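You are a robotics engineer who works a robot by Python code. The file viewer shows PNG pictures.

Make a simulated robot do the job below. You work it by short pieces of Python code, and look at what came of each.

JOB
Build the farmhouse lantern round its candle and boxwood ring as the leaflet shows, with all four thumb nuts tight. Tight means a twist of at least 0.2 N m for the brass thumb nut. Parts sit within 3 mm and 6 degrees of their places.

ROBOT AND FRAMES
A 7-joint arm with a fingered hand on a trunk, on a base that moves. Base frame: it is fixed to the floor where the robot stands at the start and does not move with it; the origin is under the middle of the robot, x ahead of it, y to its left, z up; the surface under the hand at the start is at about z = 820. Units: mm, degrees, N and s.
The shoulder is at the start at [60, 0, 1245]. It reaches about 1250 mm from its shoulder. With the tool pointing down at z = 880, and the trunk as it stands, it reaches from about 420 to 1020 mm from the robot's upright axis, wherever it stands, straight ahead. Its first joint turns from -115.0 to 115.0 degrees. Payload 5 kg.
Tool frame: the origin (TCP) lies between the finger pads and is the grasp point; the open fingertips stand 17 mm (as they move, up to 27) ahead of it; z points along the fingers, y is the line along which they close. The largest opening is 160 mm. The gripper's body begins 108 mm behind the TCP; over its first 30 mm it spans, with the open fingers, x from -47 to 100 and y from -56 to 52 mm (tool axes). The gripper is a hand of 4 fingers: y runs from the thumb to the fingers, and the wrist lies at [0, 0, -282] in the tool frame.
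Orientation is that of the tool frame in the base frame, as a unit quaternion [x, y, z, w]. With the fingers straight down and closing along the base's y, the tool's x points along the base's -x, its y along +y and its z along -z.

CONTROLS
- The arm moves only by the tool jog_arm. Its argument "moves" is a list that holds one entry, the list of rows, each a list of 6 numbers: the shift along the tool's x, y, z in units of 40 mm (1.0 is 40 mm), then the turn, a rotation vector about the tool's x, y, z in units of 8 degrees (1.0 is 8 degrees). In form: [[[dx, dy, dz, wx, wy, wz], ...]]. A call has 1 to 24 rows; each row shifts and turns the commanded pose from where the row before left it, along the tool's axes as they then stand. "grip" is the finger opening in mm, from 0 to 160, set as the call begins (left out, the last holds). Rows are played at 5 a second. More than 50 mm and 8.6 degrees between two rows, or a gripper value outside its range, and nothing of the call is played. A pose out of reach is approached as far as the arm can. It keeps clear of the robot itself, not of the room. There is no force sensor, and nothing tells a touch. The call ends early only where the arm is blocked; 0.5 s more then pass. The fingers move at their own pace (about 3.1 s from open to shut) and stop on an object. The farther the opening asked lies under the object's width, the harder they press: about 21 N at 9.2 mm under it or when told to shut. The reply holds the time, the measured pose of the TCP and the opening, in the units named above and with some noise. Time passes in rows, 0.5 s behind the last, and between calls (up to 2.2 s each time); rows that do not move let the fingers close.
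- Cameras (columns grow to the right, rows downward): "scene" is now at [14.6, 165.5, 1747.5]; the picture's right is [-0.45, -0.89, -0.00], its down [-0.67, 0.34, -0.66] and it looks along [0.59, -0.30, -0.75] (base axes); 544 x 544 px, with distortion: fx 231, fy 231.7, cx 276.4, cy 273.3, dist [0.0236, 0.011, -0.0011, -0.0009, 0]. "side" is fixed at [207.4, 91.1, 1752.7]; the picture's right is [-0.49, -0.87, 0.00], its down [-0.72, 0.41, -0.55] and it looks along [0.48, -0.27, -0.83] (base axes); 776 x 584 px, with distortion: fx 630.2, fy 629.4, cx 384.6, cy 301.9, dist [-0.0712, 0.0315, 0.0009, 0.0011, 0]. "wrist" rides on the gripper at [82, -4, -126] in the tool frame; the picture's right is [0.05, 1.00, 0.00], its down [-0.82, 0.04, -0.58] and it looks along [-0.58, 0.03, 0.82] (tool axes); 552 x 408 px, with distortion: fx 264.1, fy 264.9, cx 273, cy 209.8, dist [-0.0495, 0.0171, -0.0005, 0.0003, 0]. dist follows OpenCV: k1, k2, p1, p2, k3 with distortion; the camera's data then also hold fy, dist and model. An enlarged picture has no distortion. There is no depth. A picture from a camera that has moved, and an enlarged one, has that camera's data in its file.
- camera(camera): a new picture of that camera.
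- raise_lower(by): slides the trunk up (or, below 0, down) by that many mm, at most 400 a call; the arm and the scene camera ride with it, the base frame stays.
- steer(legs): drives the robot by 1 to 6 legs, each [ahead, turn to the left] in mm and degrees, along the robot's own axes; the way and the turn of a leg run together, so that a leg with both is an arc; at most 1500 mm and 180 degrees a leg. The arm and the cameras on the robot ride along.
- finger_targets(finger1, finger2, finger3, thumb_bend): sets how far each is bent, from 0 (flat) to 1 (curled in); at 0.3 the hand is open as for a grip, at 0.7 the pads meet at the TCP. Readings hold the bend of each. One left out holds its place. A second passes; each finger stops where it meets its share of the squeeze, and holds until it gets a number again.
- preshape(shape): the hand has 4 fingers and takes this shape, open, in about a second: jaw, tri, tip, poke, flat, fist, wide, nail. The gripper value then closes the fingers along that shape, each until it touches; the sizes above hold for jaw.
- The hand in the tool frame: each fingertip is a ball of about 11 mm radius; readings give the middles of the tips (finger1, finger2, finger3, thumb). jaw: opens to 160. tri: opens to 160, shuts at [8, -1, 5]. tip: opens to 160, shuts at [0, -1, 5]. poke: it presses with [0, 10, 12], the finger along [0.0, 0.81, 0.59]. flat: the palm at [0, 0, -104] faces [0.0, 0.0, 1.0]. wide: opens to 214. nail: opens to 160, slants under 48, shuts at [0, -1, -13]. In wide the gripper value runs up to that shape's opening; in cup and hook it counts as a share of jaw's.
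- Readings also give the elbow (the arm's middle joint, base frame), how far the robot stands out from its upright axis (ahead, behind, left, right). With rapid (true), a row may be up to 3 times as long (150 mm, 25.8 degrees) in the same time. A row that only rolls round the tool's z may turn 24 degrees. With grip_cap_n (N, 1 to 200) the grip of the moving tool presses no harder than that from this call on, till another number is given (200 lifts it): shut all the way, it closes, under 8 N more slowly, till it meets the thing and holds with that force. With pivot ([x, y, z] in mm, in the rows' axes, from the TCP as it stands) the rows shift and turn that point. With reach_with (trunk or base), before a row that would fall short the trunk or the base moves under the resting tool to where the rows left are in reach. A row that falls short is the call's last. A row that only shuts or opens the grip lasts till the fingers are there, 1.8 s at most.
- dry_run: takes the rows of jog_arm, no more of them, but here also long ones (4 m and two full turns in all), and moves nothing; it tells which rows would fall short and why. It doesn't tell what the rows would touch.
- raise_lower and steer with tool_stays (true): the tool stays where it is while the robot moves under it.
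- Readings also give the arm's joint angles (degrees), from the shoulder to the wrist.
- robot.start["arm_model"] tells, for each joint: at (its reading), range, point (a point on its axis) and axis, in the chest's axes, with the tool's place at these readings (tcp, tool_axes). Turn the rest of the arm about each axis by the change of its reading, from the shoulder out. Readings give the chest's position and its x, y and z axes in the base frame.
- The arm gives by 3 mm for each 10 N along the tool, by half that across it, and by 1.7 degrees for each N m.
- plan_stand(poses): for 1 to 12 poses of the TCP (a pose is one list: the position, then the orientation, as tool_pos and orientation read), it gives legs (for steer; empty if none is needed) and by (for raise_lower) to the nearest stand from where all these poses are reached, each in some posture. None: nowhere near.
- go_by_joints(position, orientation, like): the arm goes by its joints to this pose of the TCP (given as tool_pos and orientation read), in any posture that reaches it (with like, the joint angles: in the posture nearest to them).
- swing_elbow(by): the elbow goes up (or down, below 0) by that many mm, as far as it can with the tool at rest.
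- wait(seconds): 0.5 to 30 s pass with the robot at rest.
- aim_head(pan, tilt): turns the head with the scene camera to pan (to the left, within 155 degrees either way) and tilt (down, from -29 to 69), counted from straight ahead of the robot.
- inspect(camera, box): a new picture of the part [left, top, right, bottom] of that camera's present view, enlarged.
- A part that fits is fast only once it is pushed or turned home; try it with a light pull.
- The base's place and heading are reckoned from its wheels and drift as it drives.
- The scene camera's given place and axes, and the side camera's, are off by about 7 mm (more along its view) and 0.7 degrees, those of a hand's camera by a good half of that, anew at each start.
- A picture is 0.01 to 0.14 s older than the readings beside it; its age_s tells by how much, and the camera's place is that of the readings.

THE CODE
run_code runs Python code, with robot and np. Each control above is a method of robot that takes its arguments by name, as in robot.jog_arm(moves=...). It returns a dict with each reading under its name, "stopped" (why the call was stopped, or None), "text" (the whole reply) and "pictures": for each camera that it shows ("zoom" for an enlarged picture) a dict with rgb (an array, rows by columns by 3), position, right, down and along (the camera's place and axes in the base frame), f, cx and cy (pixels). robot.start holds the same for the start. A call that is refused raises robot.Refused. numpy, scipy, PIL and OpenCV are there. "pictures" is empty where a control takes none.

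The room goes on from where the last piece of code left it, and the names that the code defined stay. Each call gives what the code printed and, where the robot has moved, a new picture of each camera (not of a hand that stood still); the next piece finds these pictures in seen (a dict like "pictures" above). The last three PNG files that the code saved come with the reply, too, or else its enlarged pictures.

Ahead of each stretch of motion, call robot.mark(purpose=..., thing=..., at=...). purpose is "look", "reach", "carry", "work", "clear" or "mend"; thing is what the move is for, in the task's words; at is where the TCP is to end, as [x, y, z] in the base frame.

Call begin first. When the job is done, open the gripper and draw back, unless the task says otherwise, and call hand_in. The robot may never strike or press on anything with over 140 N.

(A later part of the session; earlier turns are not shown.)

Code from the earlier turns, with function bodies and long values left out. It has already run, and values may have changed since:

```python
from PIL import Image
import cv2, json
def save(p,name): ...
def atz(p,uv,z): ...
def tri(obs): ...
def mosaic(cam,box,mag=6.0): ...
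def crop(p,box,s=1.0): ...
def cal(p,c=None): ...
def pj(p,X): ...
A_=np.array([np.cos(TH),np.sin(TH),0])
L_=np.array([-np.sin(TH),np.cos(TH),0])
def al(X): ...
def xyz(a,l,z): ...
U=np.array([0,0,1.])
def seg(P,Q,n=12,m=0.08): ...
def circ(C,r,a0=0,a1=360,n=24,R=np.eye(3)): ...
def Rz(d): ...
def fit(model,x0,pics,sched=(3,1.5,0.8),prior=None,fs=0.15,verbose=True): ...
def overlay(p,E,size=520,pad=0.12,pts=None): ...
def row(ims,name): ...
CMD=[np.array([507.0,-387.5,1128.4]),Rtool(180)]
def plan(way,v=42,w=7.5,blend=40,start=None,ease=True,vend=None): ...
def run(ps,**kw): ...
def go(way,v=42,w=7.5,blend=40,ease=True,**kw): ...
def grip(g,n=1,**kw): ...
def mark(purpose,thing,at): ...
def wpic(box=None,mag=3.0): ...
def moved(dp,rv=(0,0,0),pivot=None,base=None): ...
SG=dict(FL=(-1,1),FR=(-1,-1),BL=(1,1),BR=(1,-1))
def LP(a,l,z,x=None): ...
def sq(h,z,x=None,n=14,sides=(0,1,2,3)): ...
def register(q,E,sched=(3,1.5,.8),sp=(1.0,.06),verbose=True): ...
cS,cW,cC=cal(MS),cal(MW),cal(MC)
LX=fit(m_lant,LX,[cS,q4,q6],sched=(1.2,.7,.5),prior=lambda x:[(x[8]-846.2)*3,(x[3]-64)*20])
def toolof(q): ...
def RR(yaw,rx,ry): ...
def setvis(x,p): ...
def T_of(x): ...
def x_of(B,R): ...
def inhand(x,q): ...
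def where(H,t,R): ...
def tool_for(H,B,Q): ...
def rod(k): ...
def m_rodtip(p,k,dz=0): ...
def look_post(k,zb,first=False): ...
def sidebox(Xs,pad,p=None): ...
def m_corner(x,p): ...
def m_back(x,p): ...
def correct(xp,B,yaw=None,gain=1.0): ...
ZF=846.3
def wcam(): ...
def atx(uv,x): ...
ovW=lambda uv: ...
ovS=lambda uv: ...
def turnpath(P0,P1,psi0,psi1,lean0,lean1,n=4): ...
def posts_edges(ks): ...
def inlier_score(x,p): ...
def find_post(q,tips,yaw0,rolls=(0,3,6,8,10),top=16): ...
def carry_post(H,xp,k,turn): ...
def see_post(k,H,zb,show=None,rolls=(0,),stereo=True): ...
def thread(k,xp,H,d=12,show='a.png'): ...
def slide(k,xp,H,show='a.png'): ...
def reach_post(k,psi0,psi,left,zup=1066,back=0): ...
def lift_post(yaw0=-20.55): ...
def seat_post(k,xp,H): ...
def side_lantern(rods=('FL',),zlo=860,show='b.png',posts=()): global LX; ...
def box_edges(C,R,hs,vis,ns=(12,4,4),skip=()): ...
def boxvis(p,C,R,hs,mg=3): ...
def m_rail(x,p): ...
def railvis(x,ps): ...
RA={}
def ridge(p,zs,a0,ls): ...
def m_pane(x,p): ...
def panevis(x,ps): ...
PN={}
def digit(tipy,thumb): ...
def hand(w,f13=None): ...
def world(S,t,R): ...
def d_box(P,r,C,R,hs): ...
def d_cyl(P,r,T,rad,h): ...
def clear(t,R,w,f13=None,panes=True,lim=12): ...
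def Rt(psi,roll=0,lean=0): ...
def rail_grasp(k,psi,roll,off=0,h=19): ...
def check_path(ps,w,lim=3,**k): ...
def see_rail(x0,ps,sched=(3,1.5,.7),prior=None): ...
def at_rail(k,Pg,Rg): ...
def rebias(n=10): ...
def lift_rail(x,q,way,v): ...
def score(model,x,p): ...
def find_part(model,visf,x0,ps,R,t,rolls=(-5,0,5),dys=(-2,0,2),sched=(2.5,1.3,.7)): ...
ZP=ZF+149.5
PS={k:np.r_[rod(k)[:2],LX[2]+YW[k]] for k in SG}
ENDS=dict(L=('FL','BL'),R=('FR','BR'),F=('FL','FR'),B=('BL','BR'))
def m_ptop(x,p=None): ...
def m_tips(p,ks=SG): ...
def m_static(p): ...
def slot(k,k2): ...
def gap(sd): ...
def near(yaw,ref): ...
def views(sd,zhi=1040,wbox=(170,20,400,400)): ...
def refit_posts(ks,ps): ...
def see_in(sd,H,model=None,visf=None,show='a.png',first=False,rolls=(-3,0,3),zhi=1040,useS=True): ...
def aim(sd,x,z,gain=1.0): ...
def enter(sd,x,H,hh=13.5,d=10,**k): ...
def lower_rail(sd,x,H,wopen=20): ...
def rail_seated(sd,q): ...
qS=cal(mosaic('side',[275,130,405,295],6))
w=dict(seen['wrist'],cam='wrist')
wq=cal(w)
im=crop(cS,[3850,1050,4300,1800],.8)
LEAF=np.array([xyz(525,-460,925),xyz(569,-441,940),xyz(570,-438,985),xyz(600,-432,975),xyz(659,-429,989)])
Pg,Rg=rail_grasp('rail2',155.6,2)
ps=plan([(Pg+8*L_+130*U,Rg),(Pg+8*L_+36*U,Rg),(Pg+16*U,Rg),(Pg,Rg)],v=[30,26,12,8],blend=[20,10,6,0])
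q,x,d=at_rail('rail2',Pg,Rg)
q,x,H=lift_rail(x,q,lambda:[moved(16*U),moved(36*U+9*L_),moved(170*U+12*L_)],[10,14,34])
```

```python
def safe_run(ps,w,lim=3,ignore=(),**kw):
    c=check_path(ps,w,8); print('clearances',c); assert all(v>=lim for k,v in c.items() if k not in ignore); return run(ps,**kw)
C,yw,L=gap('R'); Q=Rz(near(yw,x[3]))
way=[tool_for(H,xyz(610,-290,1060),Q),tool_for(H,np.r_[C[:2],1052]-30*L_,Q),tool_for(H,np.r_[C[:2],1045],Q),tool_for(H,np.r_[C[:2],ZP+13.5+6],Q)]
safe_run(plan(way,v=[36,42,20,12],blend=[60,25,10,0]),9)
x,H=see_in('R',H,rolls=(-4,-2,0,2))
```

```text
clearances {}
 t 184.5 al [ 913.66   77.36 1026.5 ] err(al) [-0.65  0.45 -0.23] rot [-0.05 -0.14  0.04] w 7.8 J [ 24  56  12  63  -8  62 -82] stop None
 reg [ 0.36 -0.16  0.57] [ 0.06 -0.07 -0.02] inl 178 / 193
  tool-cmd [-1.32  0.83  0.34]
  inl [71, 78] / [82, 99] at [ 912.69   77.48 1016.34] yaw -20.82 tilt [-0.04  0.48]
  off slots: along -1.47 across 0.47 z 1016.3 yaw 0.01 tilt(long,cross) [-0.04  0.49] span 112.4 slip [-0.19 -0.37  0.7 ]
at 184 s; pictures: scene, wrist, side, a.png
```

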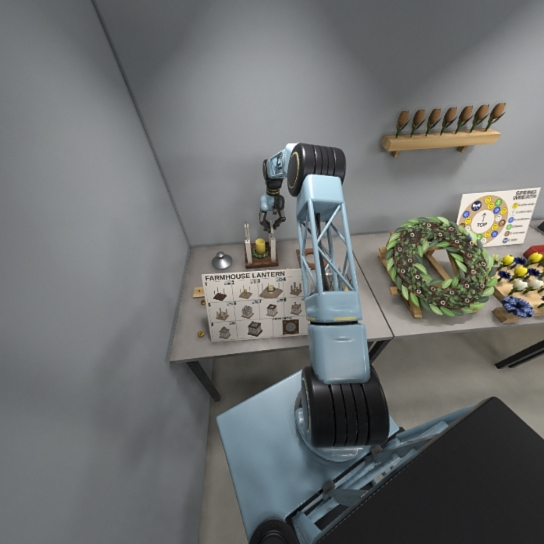

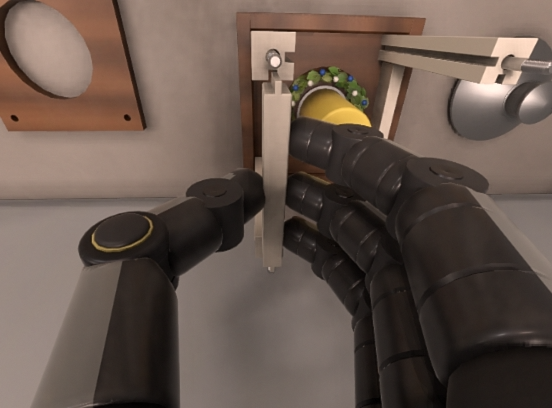

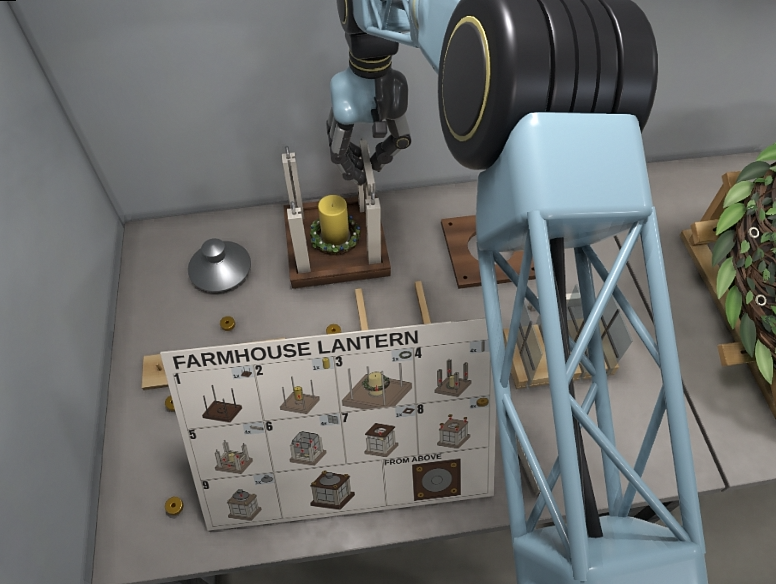

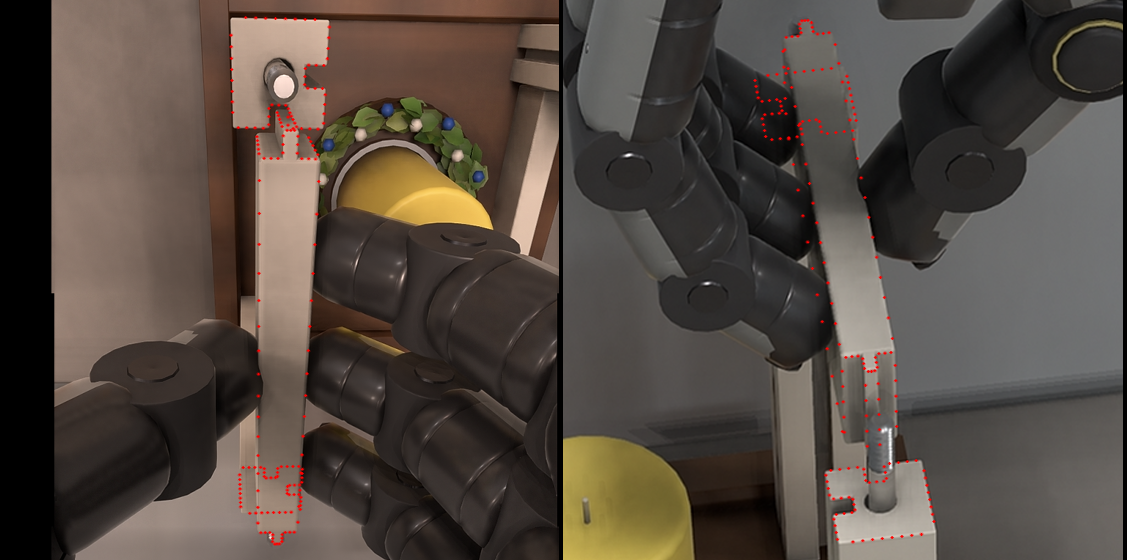

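```python
def finish_rail(sd,x,H,**k):
    x,H=enter(sd,x,H,show=None,**k); assert x[2]<ZP+13.5-7.5 and np.linalg.norm(x[4:6])<2
    x,H=lower_rail(sd,x,H); assert x[2]<945
    mark('clear','rail',np.r_[CMD[0][:2],1060]); grip(20,2)
    qv=register(cal(wpic([130,0,420,300],2)),m_static,sched=(3,1.5,.8)); xs=rail_seated(sd,qv); row([overlay(qv,m_rail(xs,qv),450,.3)],'a.png')
finish_rail('R',x,H)
```

```text
t 186.1 al [ 915.91   77.37 1010.1 ] err(al) [0.22 0.93 0.4 ] rot [-0.08 -0.35  0.02] w 7.8 J [ 24  57  12  64  -8  60 -82] stop None
 reg [-1.07 -0.42 -0.39] [0.08 0.02 0.01] inl 193 / 218
  tool-cmd [-1.16  0.56  0.18]
  inl [72, 72] / [82, 99] at [914.28  76.65 999.37] yaw -20.82 tilt [-0.39  0.01]
  off slots: along 0.13 across -0.37 z 999.4 yaw 0.00 tilt(long,cross) [-0.39  0.01] span 112.4 slip [-0.05 -0.09  0.23]
release at centre z 931.0 fall 71.20000000000005 {'candle': 2.4}
 t 188.1 al [915.79  77.11 941.2 ] err(al) [ 0.24  0.37 -0.13] rot [-0.02 -0.26  0.03] w 7.7 J [ 25  62  12  64  -8  56 -82] stop None
 reg [-0.71  0.74 -0.99] [ 0.03 -0.02 -0.03] inl 183 / 203
  tool-cmd [-0.44  0.18 -0.51]
  inl [43, 35] / [82, 99] at [914.64  76.86 929.98] yaw -20.84 tilt [ 0.84 -0.62]
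  off slots: along 0.49 across -0.16 z 930.0 yaw -0.01 tilt(long,cross) [ 0.83 -0.63] span 112.4 slip [-0.24  0.21 -0.33]
 t 189.5 al [916.33  77.1  941.6 ] err(al) [0.77 0.36 0.27] rot [-0.02 -0.26  0.03] w 20.2 J [ 25  62  12  64  -8  56 -82] stop None
   tips [[29.9, 20.8, 6.7], [-0.1, 20.3, 6.1], [-29.5, 19.9, 6.9], [0.2, -22.7, 4.6]] bend [0.65, 0.65, 0.65, 0.65]
 reg [-0.6   0.54 -0.87] [ 0.07  0.01 -0.03] inl 130 / 154
at 190 s; pictures: scene, wrist, side, a.png
```

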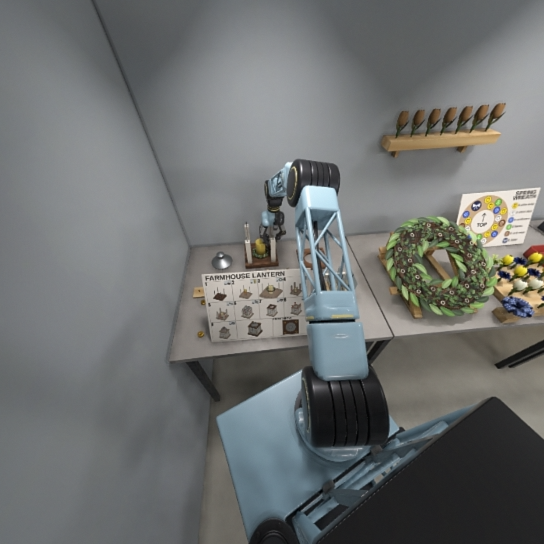

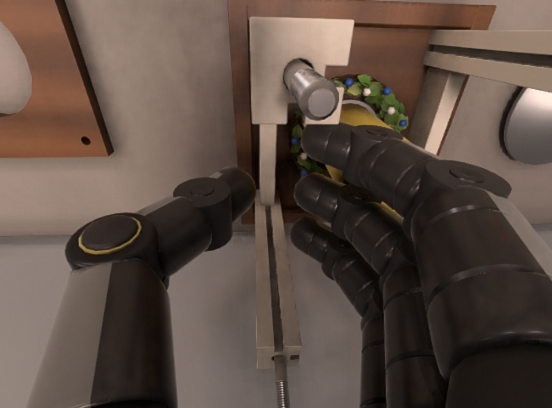

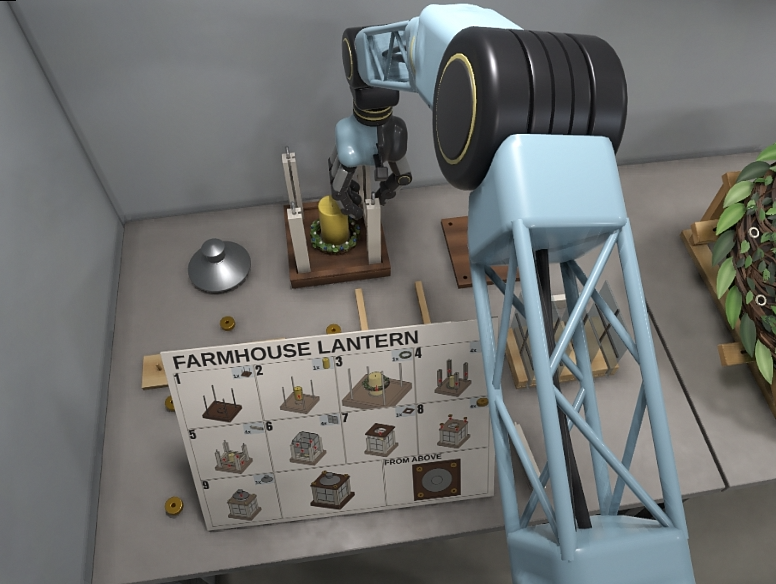

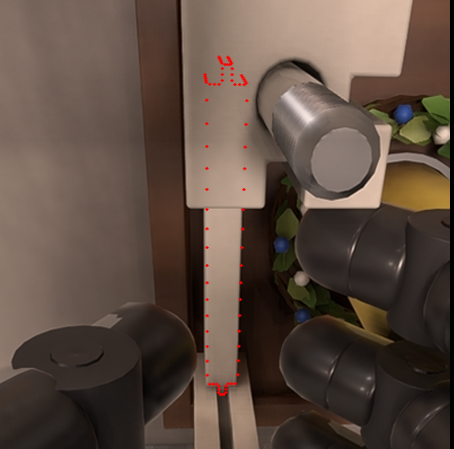

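```python
top=np.r_[CMD[0][:2],1058]
go([(top,CMD[1])],v=26,grip=20)
Pg,Rg=rail_grasp('rail1',166.2,-22,h=20.5)
mark('reach','rail',Pg)
ps=plan([(xyz(880,20,1070),Rt(160,-6)),(xyz(590,-175,1060),Rt(163,-14)),(Pg-35*L_+120*U,Rg),(Pg-10*L_+42*U,Rg),(Pg-2.5*L_+18*U,Rg),(Pg,Rg)],v=[36,42,36,26,12,8],blend=[40,80,40,15,6,0])
safe_run(ps,27,ignore=('table',),grip=27)
qS=cal(mosaic('side',[275,130,405,295],6)); refit_posts(SG,[qS])
q,x,d=at_rail('rail1',Pg,Rg); row([overlay(q,m_rail(x,q),400)],'a.png')
```

```text
t 191.4 al [ 915.37   77.38 1059.1 ] err(al) [-0.19  0.64  1.1 ] rot [-0.02 -0.26  0.03] w 20.9 J [ 25  54  13  63  -8  64 -82] stop None
clearances {'table': 1.5}
 t 197.2 al [ 450.41 -102.39  847.4 ] err(al) [ 0.12  0.47 -0.22] rot [-0.06  0.   -0.12] w 27.5 J [  69   48   21  130    5   18 -134] stop None
  post FL off rod [-0.4  -0.27] yaw 0.05 inl [46]
  post FR off rod [0.03 0.49] yaw -0.29 inl [48]
  post BL off rod [0.26 0.06] yaw -0.08 inl [50]
  post BR off rod [ 0.41 -0.53] yaw -0.03 inl [50]
  wrist found 95 / 99 inl 88 med 0.06
  rail [ 450.01 -102.32  834.27] yaw -13.96 tilt [ 0.2  -0.44]
  rail seen minus planned, relative to hand [ 0.44 -0.4  -0.48] in tool [-0.39 -0.6   0.27]
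at 197 s; pictures: scene, wrist, side, a.png
```

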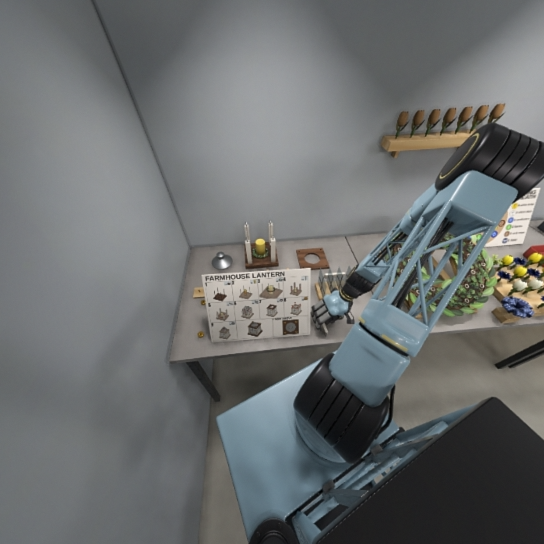

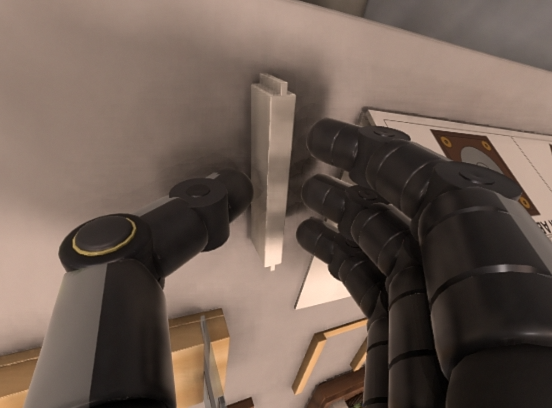

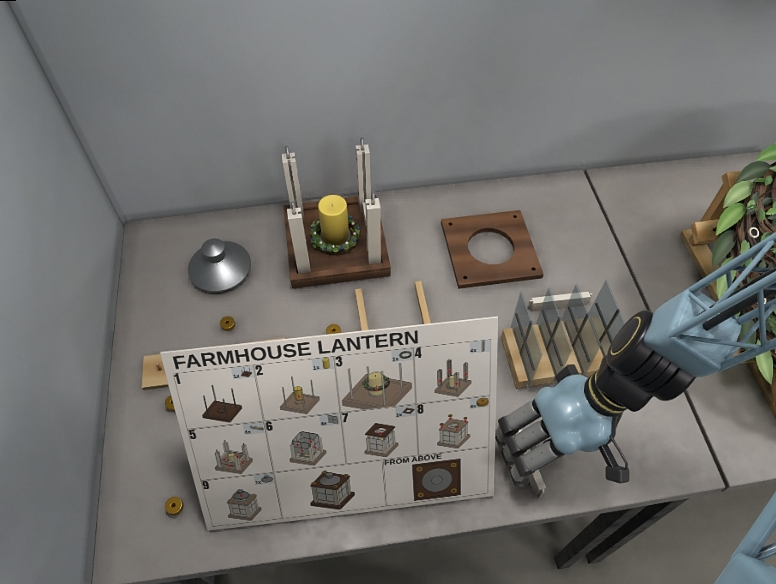

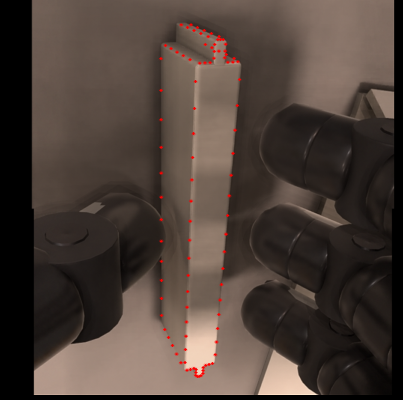

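```python
go([moved(-3.2*U)],v=2,grip=19)
x=x.copy(); x[2]+=3.2
mark('carry','rail',LP(64,0,942))
q,x,H=lift_rail(x,q,lambda:[moved(18*U-4*L_),moved(45*U-14*L_),moved(175*U-50*L_)],[10,16,34])
row([overlay(q,m_rail(x,q),400)],'a.png')
```

```text
t 198.9 al [ 449.68 -102.45  844.6 ] err(al) [-0.6   0.41  0.18] rot [-0.17 -0.03 -0.12] w 18.6 J [  69   48   21  130    5   18 -134] stop None
 t 200.0 al [ 449.53 -101.76  843.8 ] err(al) [-0.76  1.1  -0.62] rot [-0.03 -0.13 -0.03] w 10.5 J [  69   49   21  130    4   18 -134] stop None
   tips [[30.5, 13.7, 6.2], [-0.3, 14.1, 6.2], [-30.6, 14.0, 5.9], [-0.1, -15.5, 2.8]] bend [0.69, 0.68, 0.68, 0.67]
 t 200.5 al [ 449.53 -101.76  843.8 ] err(al) [-0.76  1.1  -0.62] rot [-0.11 -0.25 -0.16] w 9.3 J [  69   49   21  130    4   18 -134] stop None
   tips [[30.5, 13.7, 6.2], [-0.3, 14.1, 6.2], [-30.6, 14.0, 5.9], [-0.1, -15.5, 2.8]] bend [0.69, 0.68, 0.68, 0.68]
 t 202.9 al [ 448.18 -151.55 1019.  ] err(al) [-2.11  1.31 -0.42] rot [ 0.01 -0.19 -0.28] w 9.4 J [  78   28   26  129    8   40 -136] stop None
[[30.5, 13.7, 6.2], [-0.3, 14.1, 6.2], [-30.6, 14.0, 5.9], [-0.1, -15.5, 2.8]]
  inl [89] / [99] at [ 448.29 -147.54 1010.81] yaw -13.65 tilt [11.91  1.07]
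  in hand [-0.44  0.04  9.26]
at 203 s; pictures: scene, wrist, side, a.png
```

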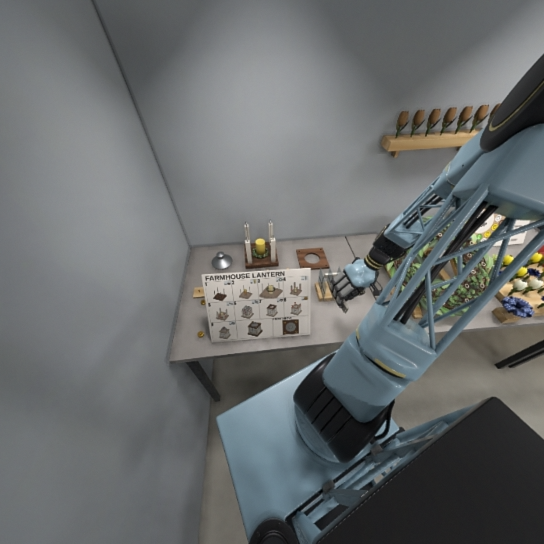

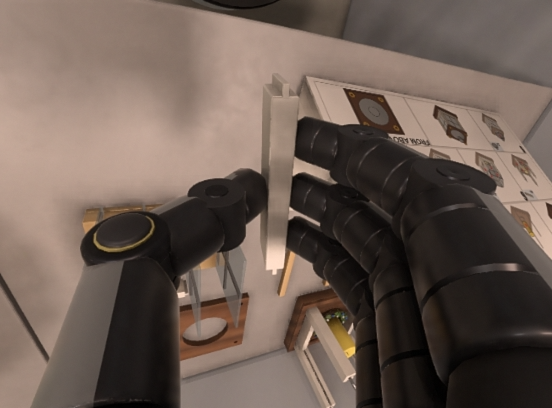

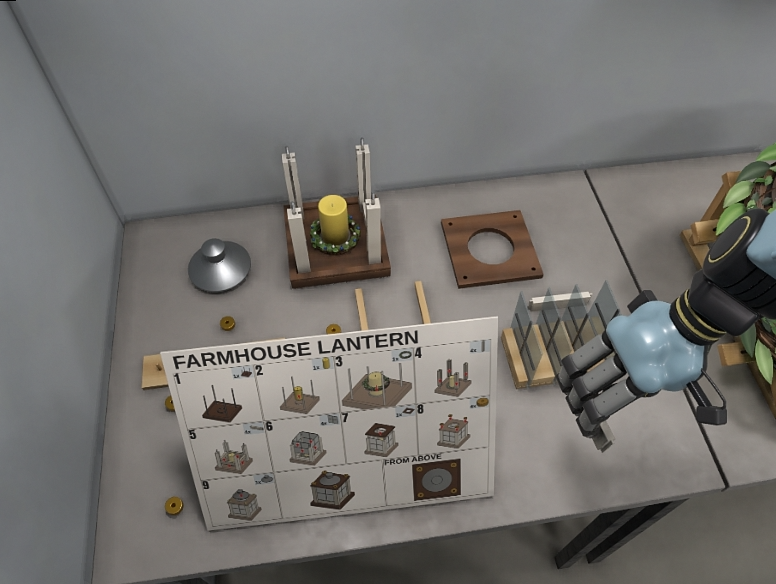

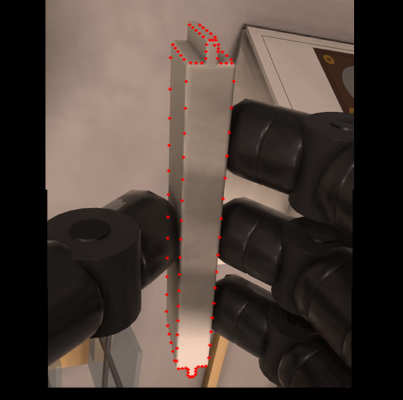

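```python
C,yw,L=gap('B'); yw=near(yw,-110)
way=[tool_for(H,xyz(630,-170,1058),Rz(-35)),tool_for(H,np.r_[C[:2],1056]-60*A_-25*L_,Rz(yw)),tool_for(H,np.r_[C[:2],1046],Rz(yw)),tool_for(H,np.r_[C[:2],ZP+13.5+6],Rz(yw))]
safe_run(plan(way,v=[38,40,22,12],blend=[70,35,10,0]),9)
x,H=see_in('B',H,rolls=(-2,0,2,4))
t,R=tool_for(H,np.r_[C[:2],1000],Rz(yw)); print(clear(t,R,9,lim=20),clear(t,R,20,lim=20))
```

```text
clearances {}
 t 208.0 al [ 973.95  141.86 1025.7 ] err(al) [-1.95 -0.07  1.29] rot [-0.1  -0.32  0.17] w 9.3 J [  8  58 -10  59   9  53   2] stop None
 reg [-2.41  0.2  -0.58] [ 0.09 -0.29  0.57] inl 157 / 188
  tool-cmd [-1.12  0.75  0.39]
  inl [90, 30] / [99, 84] at [ 976.42  142.57 1016.65] yaw -109.13 tilt [ 1.22 -1.32]
  off slots: along -1.02 across -1.09 z 1016.7 yaw 1.12 tilt(long,cross) [1.34 1.2 ] span 112.6 slip [-0.09  0.24  0.95]
{'backwall': 8.4, 'postBL': 14.1, 'postBR': 14.1} {'backwall': 5.5, 'postBL': 15.8, 'postBR': 15.7}
at 208 s; pictures: scene, wrist, side, a.png
```

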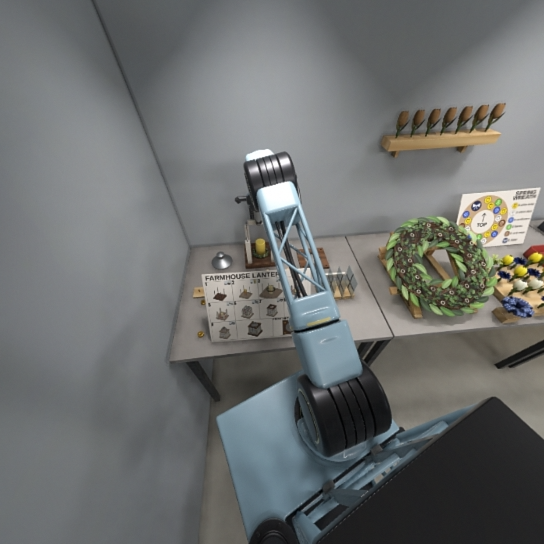

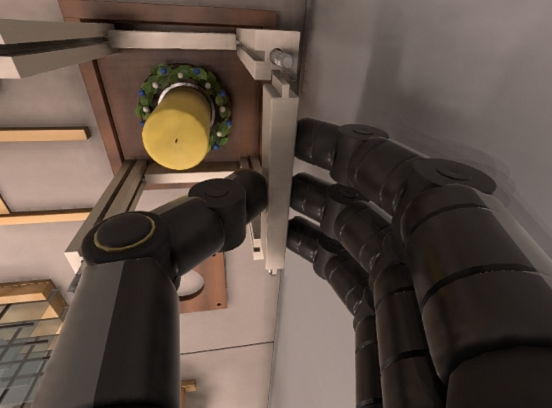

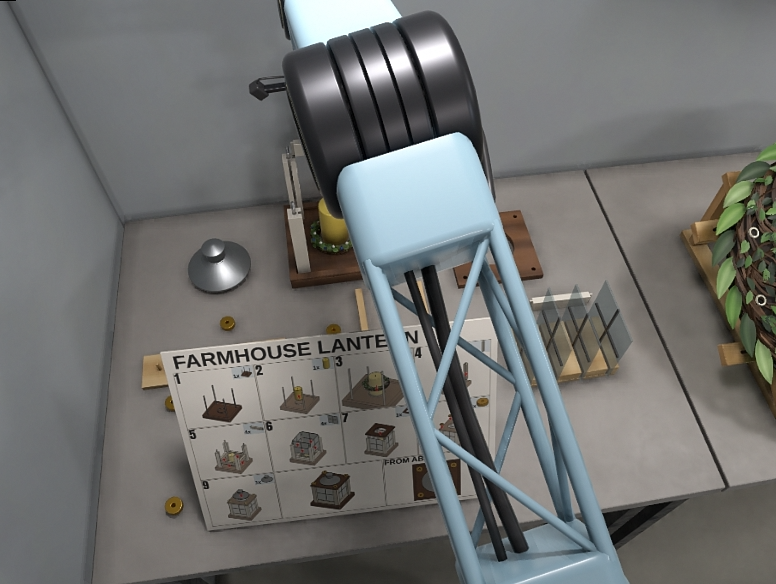

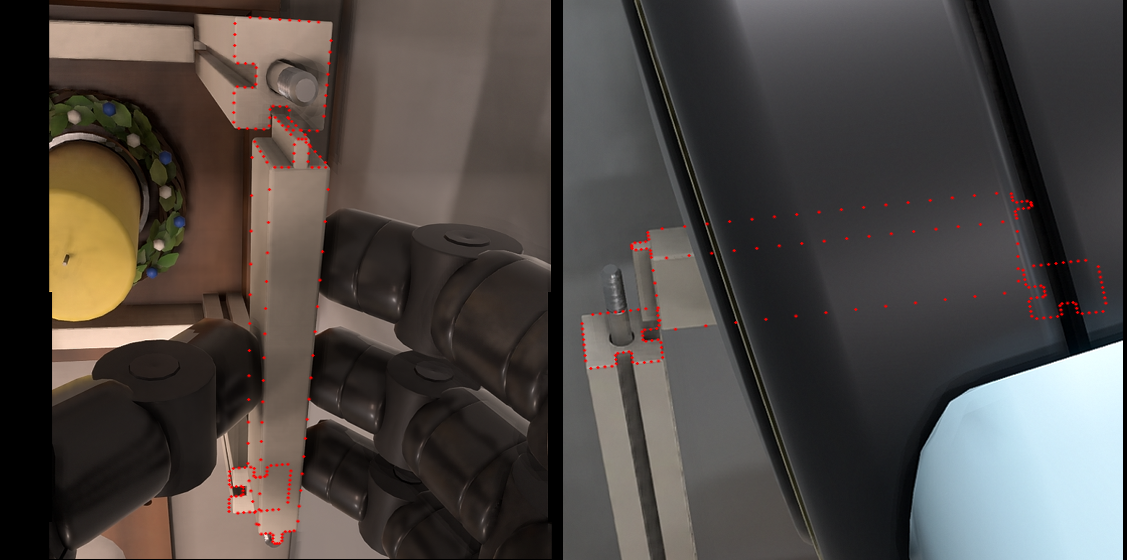

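```python
def occluded(p,E,boxes):
    o=p['position']; P=E[:,:3]; hid=np.zeros(len(P),bool)
    for C,R,hs in boxes:
        a=R.T@(o-C); d=(P-o)@R; hs=np.array(hs)-0.35
        with np.errstate(divide='ignore',invalid='ignore'): t1=(-hs-a)/d; t2=(hs-a)/d
        tn=np.minimum(t1,t2).max(1); tf=np.maximum(t1,t2).min(1); hid|=(tn<tf)&(tn<0.998)&(tf>0)
    return hid
def hand_hides(p,E,t,R,w):
    S=hand(w); S=S[S[:,2]>-112]; C,r_=world(S,t,R); o=p['position']; d=E[:,:3]-o; L=np.linalg.norm(d,axis=1); d=d/L[:,None]
    s_=(C-o)@d.T; dist=np.sqrt(np.maximum(((C-o)**2).sum(1)[:,None]-s_**2,0)); return ((dist<r_[:,None]+1)&(s_<L[None])&(s_>0)).any(0)
SEATED=['L','R']; GLAZED=[]
def m_static2(p,extra=(),w=9):
    E=[sq(LX[6],LX[5],n=24),sq(LX[7],LX[5],n=20),m_tips(p),circ(LP(0,0,LX[9]),LX[10],n=24)]; B=list(extra)
    for k in SG:
        x=PS[k]; R=Rz(x[2]); E.append(m_ptop(x)); v=R.T@(p['position']-np.r_[x[:2],0]); vis=[v[0]<-14,v[1]<-14,v[0]>14,v[1]>14]
        for i,c in enumerate([(-1,1),(-1,-1),(1,-1),(1,1)]):
            if vis[i] or vis[i-1]: X=np.r_[x[:2],0]+R@np.r_[c,0]*10.95; E.append(seg(X+(ZP-70)*U,X+ZP*U,6))
        B.append((np.r_[x[:2],ZP-75],R,[10.95,10.95,75]))
    for sd in SEATED:
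        C,yw,L=gap(sd); B.append((np.r_[C[:2],ZF+13.55],Rz(yw),[51.5,5.85,13.55]))
    B.append((LP(0,0,890),Rz(0),[22,22,43.6])); B.append((LP(0,0,890),Rz(45),[22,22,43.6])); E=np.vstack(E)
    hid=occluded(p,E,B)
    if p['cam']=='wrist': hid|=hand_hides(p,E,*toolof(p),w)
    return E[~hid]
def draw(p,Es,s=1.0,cols=((255,0,0),(0,255,0),(0,120,255))):
    c=crop(p,[0,0,p['rgb'].shape[1],p['rgb'].shape[0]],s); im=c['rgb'].copy()
    for E,col in zip(Es,cols):
        for v in pj(c,E[:,:3]):
            if abs(v).max()<5000: cv2.circle(im,(int(v[0]*16),int(v[1]*16)),14,col,-1,cv2.LINE_AA,4)
    return im
def see_in(sd,H,model=None,visf=None,show='a.png',rolls=(-3,0,3),zhi=1040,useS=True,hs=(51.5,5.85,13.55),wbox=(90,0,400,400),w=9):
    model=model or m_rail; visf=visf or railvis
    qW=cal(wpic(list(wbox),3)); t,R=toolof(qW); x0=where(H,t,R); ex=[(x0[:3],RR(*x0[3:6]),hs)] if hs else []
    Es=m_static2(qW,ex,w); qW=register(qW,Es,sched=(3,1.5,.8,.5),sp=(1.2,.03)); ps=[qW]
    if useS: ps.append(cal(mosaic('side',sidebox([np.r_[rod(k)[:2],z] for k in ENDS[sd] for z in (960,zhi)],14),6)))
    t,R=toolof(qW); print('  tool-cmd',al(t-CMD[0])); x0=where(H,t,R)
    x=find_part(model,visf,x0,ps,R,t,rolls=rolls,dys=(0,)); C,yw,L=gap(sd); yw=near(yw,x[3]); e=Rz(yw).T@(x[:3]-C)
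    print('  off slots: along %.2f across %.2f z %.1f yaw %.2f tilt(long,cross)'%(e[0],e[1],x[2],x[3]-yw),(Rz(yw).T@np.r_[x[4:6],0])[:2],'span %.1f'%L,'slip',al(x[:3]-x0[:3]))
    if show: row([draw(qW,[model(x,qW),Es],.65)]+([overlay(ps[1],np.vstack([model(x,ps[1])]+[m_ptop(PS[k]) for k in ENDS[sd]]),500,.05)] if useS else []),show)
    return x,inhand(x,qW)
x,H=see_in('B',H,useS=False)
```

```text
reg [-1.55  0.54 -0.53] [ 0.06  0.02 -0.01] inl 214 / 236
  tool-cmd [-1.66  0.74  0.33]
  inl [88] / [99] at [ 975.78  142.61 1016.83] yaw -109.69 tilt [ 1.39 -1.06]
  off slots: along -1.07 across -1.74 z 1016.8 yaw 0.56 tilt(long,cross) [1.08 1.38] span 112.6 slip [-0.05  0.08  0.23]
at 208 s; pictures: a.png
```

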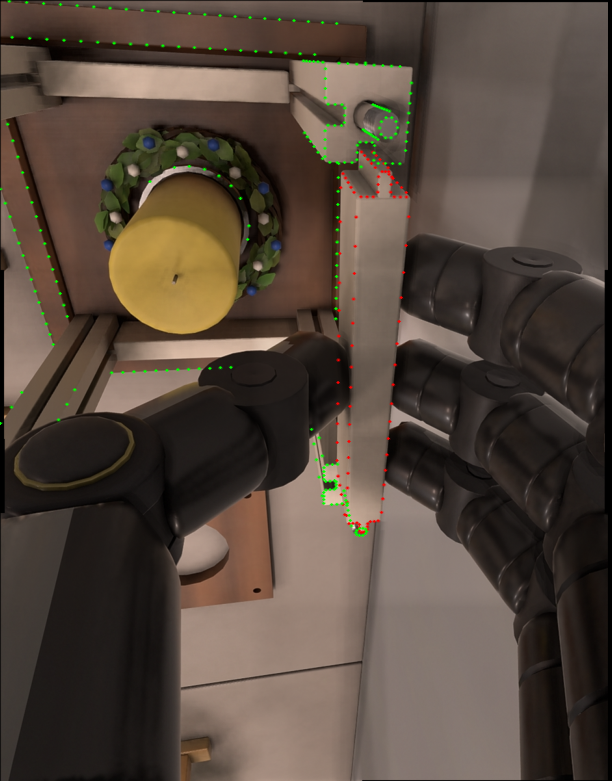

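```python
def lower_rail(sd,x,H,wopen=20,**k):
    C,yw,L=gap(sd); Q=Rz(near(yw,x[3]))
    for z in np.arange(960,900,-1.):
        t,R=tool_for(H,np.r_[C[:2],z],Q); c=clear(t,R,wopen,lim=2.5)
        if any(k_!='backwall' for k_ in c): break
    z+=1; print('release at centre z',z,'fall',round(z-13.5-ZF),c)
    w0=aim(sd,x,x[2]-12); w=aim(sd,x,z); r=go([w0,w],v=[8,12],w=1,blend=6); return see_in(sd,H,show=None,zhi=1020,**k)
def finish_rail(sd,x,H,**k):
    C,yw,L=gap(sd)
    if np.linalg.norm(x[4:6])>1.0:
        go([aim(sd,x,ZP+13.5+3.5)],v=3,w=1.2); x,H=see_in(sd,H,show=None,rolls=(0,),**k)
    x,H=enter(sd,x,H,show=None,rolls=(0,),**k); assert x[2]<ZP+13.5-7.5 and np.linalg.norm(x[4:6])<2
    x,H=lower_rail(sd,x,H,rolls=(0,),**k); assert x[2]<950
    mark('clear','rail',np.r_[CMD[0][:2],1060]); grip(20,2)
    qv=cal(wpic([130,0,420,300],2)); qv=register(qv,m_static2(qv,w=20),sched=(3,1.5,.8),sp=(1.2,.03)); xs=rail_seated(sd,qv); row([overlay(qv,m_rail(xs,qv),450,.3)],'a.png'); SEATED.append(sd)
finish_rail('B',x,H,useS=False)
```

```text
t 208.9 al [ 978.04  140.96 1020.3 ] err(al) [ 0.26 -0.1  -0.1 ] rot [ 0.13 -0.55 -0.25] w 9.3 J [  8  60 -11  57   9  55   4] stop None
 reg [-0.67  1.58  0.05] [-0.04 -0.13  0.04] inl 189 / 220
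  tool-cmd [-1.03  1.05  0.24]
  inl [91] / [99] at [ 978.21  141.76 1012.45] yaw -110.78 tilt [-0.06 -0.14]
  off slots: along -0.18 across 0.68 z 1012.4 yaw -0.52 tilt(long,cross) [ 0.14 -0.06] span 112.6 slip [ 0.04 -0.11 -0.25]
 t 210.1 al [ 976.57  140.07 1008.2 ] err(al) [-0.57 -0.79  0.95] rot [-0.16 -0.55 -0.22] w 9.4 J [  8  60 -11  57   9  54   4] stop None
 reg [-0.88  1.95 -0.01] [ 0.08 -0.01 -0.07] inl 199 / 219
  tool-cmd [-1.21  0.52  0.96]
  inl [91] / [99] at [977.37 141.02 999.91] yaw -110.33 tilt [-0.23 -0.13]
  off slots: along 0.55 across -0.17 z 999.9 yaw -0.08 tilt(long,cross) [ 0.12 -0.23] span 112.6 slip [-0.01 -0.02 -0.11]
release at centre z 934.0 fall 74 {'candle': 1.9}
 t 212.0 al [976.63 139.35 941.  ] err(al) [-0.69 -2.03 -0.34] rot [-0.22 -0.23 -0.35] w 9.4 J [  8  65 -10  56   9  51   4] stop None
 reg [-0.86  2.02 -0.94] [-0.04  0.08  0.08] inl 185 / 192
  tool-cmd [-1.23 -0.18 -0.27]
  inl [63] / [99] at [977.27 141.99 933.66] yaw -110.25 tilt [-0.33  0.06]
  off slots: along -0.43 across -0.25 z 933.7 yaw 0.00 tilt(long,cross) [-0.06 -0.33] span 112.6 slip [-0.19  1.14  0.9 ]
 t 213.3 al [976.5  139.41 941.5 ] err(al) [-0.81 -1.97  0.16] rot [-0.22 -0.23 -0.35] w 18.7 J [  8  65 -10  57   9  51   4] stop None
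   tips [[29.2, 19.8, 5.8], [0.0, 20.3, 7.5], [-29.4, 19.6, 7.6], [-0.6, -21.3, 3.9]] bend [0.66, 0.65, 0.65, 0.65]
 reg [-0.9   2.07 -1.07] [-0.05 -0.02  0.02] inl 118 / 140
at 213 s; pictures: scene, wrist, side, a.png
```

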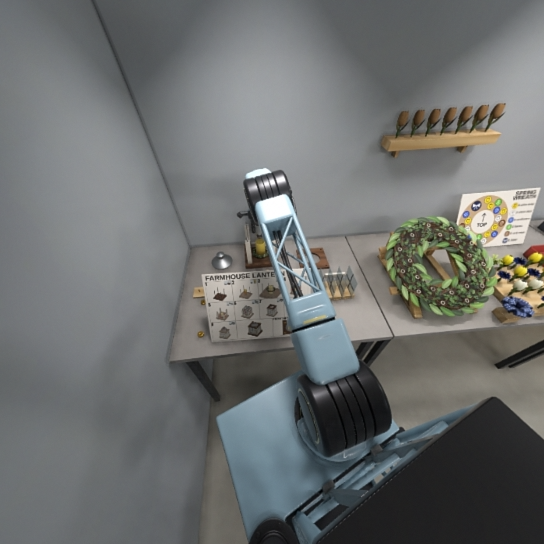

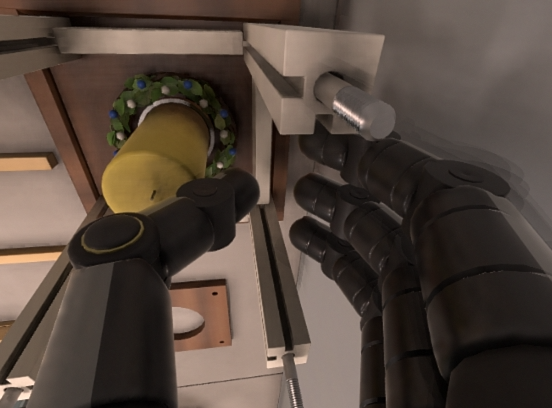

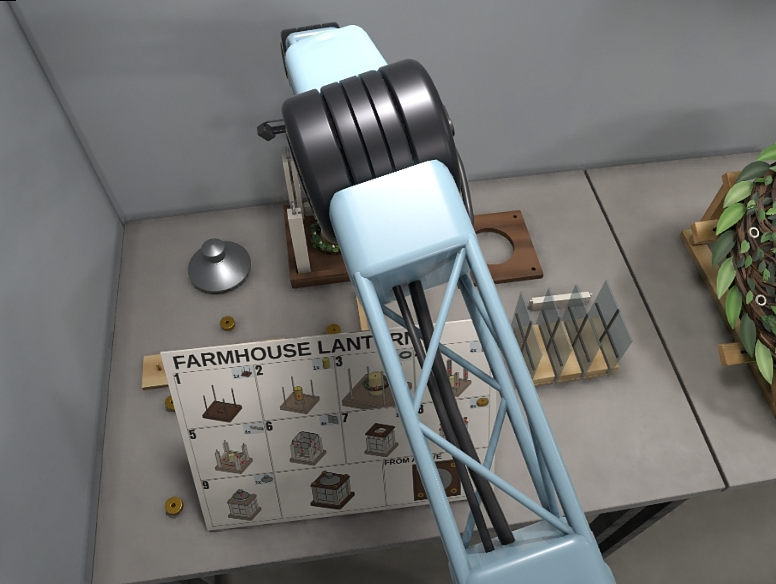

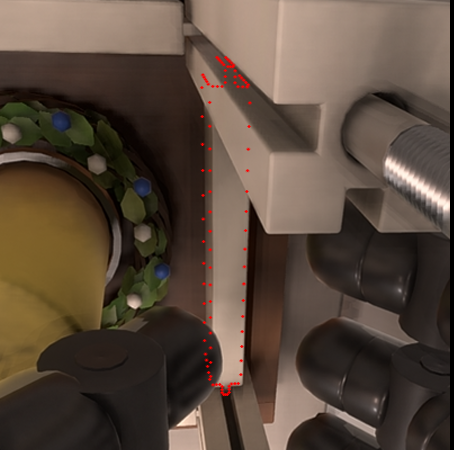

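```python
top=np.r_[CMD[0][:2],1058]
go([(top,CMD[1])],v=26,grip=20)
Pg,Rg=rail_grasp('rail3',69.45,6,-14.9,h=18.5)
mark('reach','rail',Pg)
ps=plan([(xyz(930,60,1066),Rt(69.5,-6)),(Pg+np.array([0,0,190])+20*A_,Rg),(Pg+135*U,Rg)],v=[30,42,24],blend=[40,50,0])
safe_run(ps,26,grip=26)
q=cal(wpic([100,0,400,300],3)); x=see_rail(RA['rail3'][:6],[q],sched=(5,3,1.5,.7),prior=lambda x:[x[4]*3,x[5]*3]); t,R=toolof(q); print('tool-cmd',al(t-CMD[0]))
def m_ptops(x,p):
    E=[]
    for k,c in PN.items():
        R=Rz(c[3]); P=lambda a,b,h:c[:3]+np.array([x[0],x[1],x[2]])+R@[a,b,h]
        E+=[seg(P(-57,s_*1.5,60),P(57,s_*1.5,60),14,.04) for s_ in(-1,1)]+[seg(P(57,s_*1.5,-58),P(57,s_*1.5,60),12,.04) for s_ in(-1,1)]
    return np.vstack(E)
dx=fit(m_ptops,[0,0,0],[q],sched=(2.5,1.2,.7)); print('panes offset',al(dx))
Image.fromarray(draw(q,[m_rail(x,q),m_ptops(dx,q)],.8)).save('a.png')
```

```text
t 215.2 al [ 978.33  140.22 1058.1 ] err(al) [ 1.02 -1.16  0.1 ] rot [-0.22 -0.23 -0.35] w 19.5 J [  8  58 -12  55   9  59   3] stop None
clearances {'backwall': 5.7}
 t 219.1 al [ 719.92 -250.87  980.4 ] err(al) [-1.65 -1.62 -0.32] rot [-0.24 -0.12  0.01] w 24.0 J [ 35  47 -11  89   8  50 -27] stop None
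  wrist found 62 / 62 inl 62 med 0.04
  rail [ 718.87 -235.39  835.22] yaw 68.15 tilt [0. 0.]
tool-cmd [-1.28 -1.47 -0.46]
  wrist found 76 / 208 inl 49 med 0.21
panes offset [-1.81 -0.69  0.94]
at 219 s; pictures: scene, wrist, side, a.png
```

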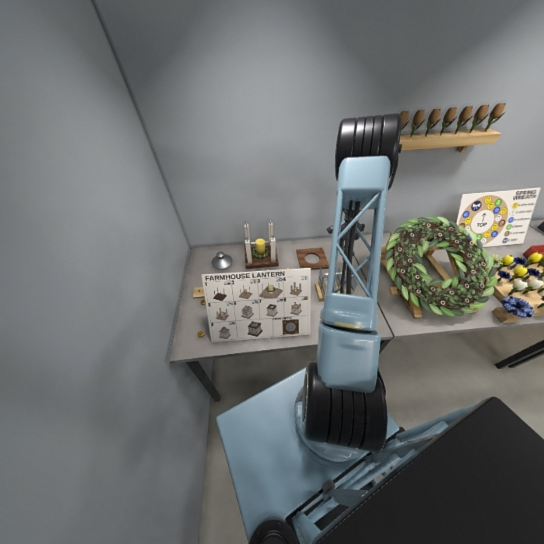

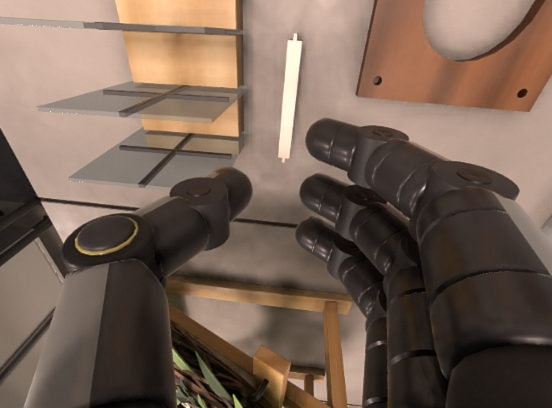

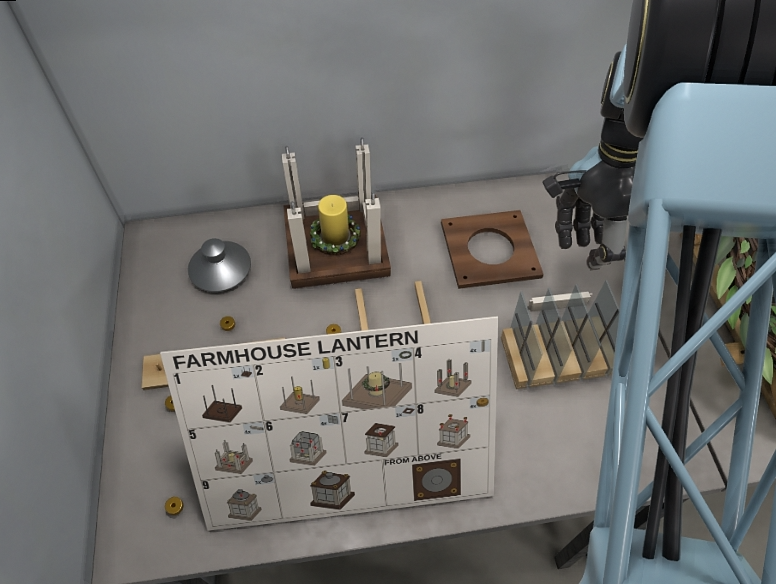

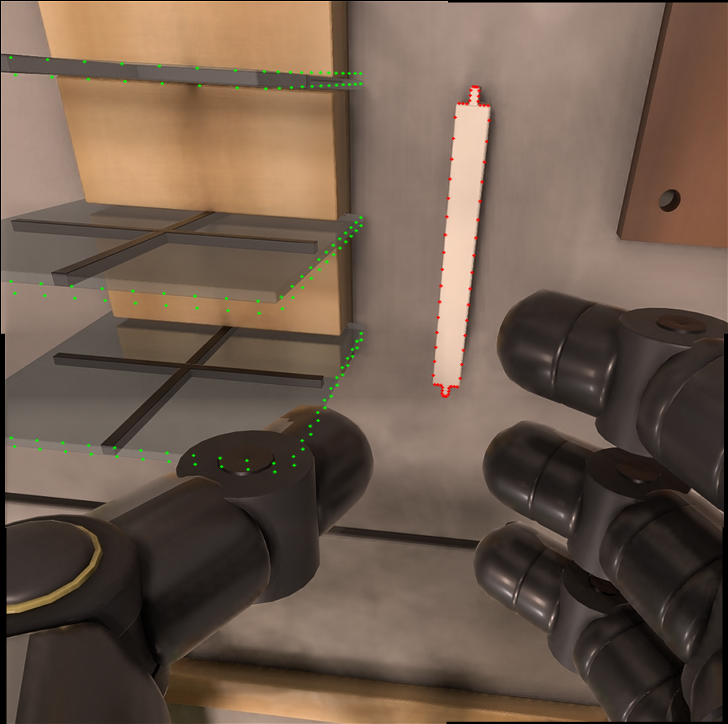

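```python
RA['rail3']=np.r_[x[:3]-(t-CMD[0])*[1,1,0],x[3:6]]
Pg2=Pg+1.3*L_-0.2*A_
go([(Pg2+20*U,Rg),(Pg2,Rg)],v=[18,8],blend=8)
q,x,d=at_rail('rail3',Pg2,Rg); row([overlay(q,m_rail(x,q),400)],'a.png')
```

```text
t 221.7 al [ 719.04 -248.85  845.6 ] err(al) [-2.33 -0.9  -0.12] rot [-0.24 -0.12  0.01] w 24.0 J [ 35  58 -10  88  10  41 -28] stop None
  wrist found 62 / 62 inl 60 med 0.04
  rail [ 719.67 -235.8   836.09] yaw 68.07 tilt [-0. -0.]
  rail seen minus planned, relative to hand [ 0.99 -1.12 -1.57] in tool [-1.12  1.14  1.46]
at 222 s; pictures: scene, wrist, side, a.png
```

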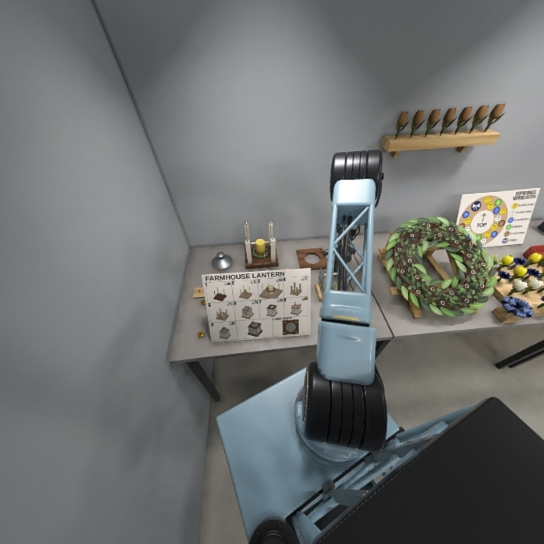

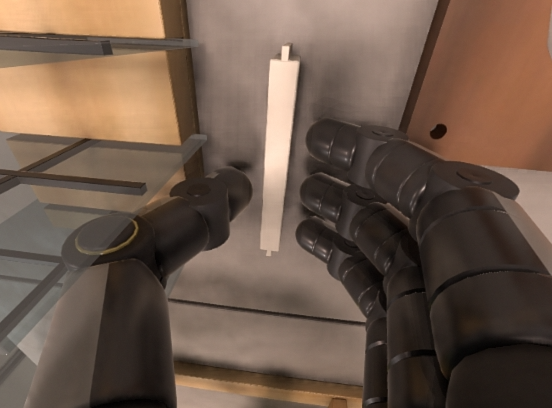

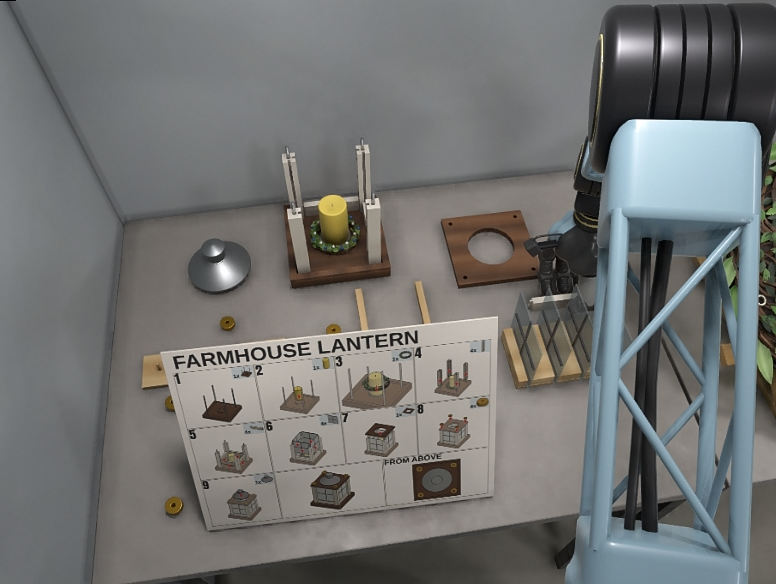

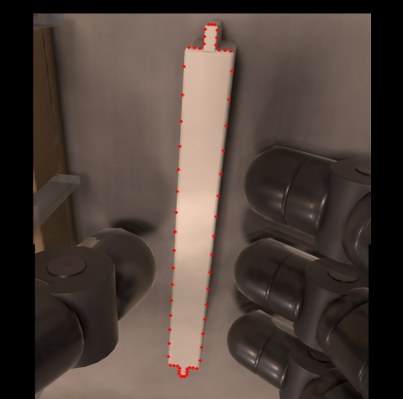

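```python
sh=4*L_+0.8*A_-1.0*U
go([moved(sh)],v=2.5,grip=19)
x=x.copy(); x[:3]-=sh
mark('carry','rail',LP(-64,0,942))
q,x,H=lift_rail(x,q,lambda:[moved(25*U+3*A_-2*L_),moved(120*U+25*A_-3*L_),moved(190*U+40*A_)],[10,24,32])
row([overlay(q,m_rail(x,q),400)],'a.png')
```

```text
t 223.0 al [ 720.76 -244.97  845.9 ] err(al) [-1.4  -1.03  1.18] rot [-0.24 -0.12  0.01] w 19.2 J [ 35  58 -10  88  10  41 -28] stop None
 t 224.1 al [ 720.76 -244.97  845.9 ] err(al) [-1.4  -1.03  1.18] rot [-0.24 -0.12  0.01] w 7.8 J [ 35  58 -10  88  10  41 -28] stop None
   tips [[30.0, 14.3, 6.3], [-0.3, 13.8, 6.9], [-30.3, 14.1, 5.1], [0.0, -16.0, 4.7]] bend [0.68, 0.68, 0.69, 0.67]
 t 224.7 al [ 720.76 -244.97  845.9 ] err(al) [-1.4  -1.03  1.18] rot [-0.24 -0.12  0.01] w 8.0 J [ 35  58 -10  88  10  41 -28] stop None
   tips [[30.0, 14.3, 6.3], [-0.3, 13.8, 6.9], [-30.3, 14.1, 5.1], [-0.1, -15.6, 3.3]] bend [0.68, 0.68, 0.69, 0.68]
 t 227.4 al [ 758.97 -242.94 1033.7 ] err(al) [-3.19  1.   -1.02] rot [-0.34 -0.05  0.02] w 7.9 J [ 33  46 -12  82   7  58 -26] stop None
[[30.3, 13.3, 6.9], [-0.3, 13.8, 6.9], [-30.3, 14.1, 5.1], [-0.1, -15.6, 3.3]]
  inl [60] / [62] at [ 757.61 -234.77 1023.43] yaw 69.61 tilt [-1.1   6.86]
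  in hand [ 9.36  0.18 10.71]
at 227 s; pictures: scene, wrist, side, a.png
```

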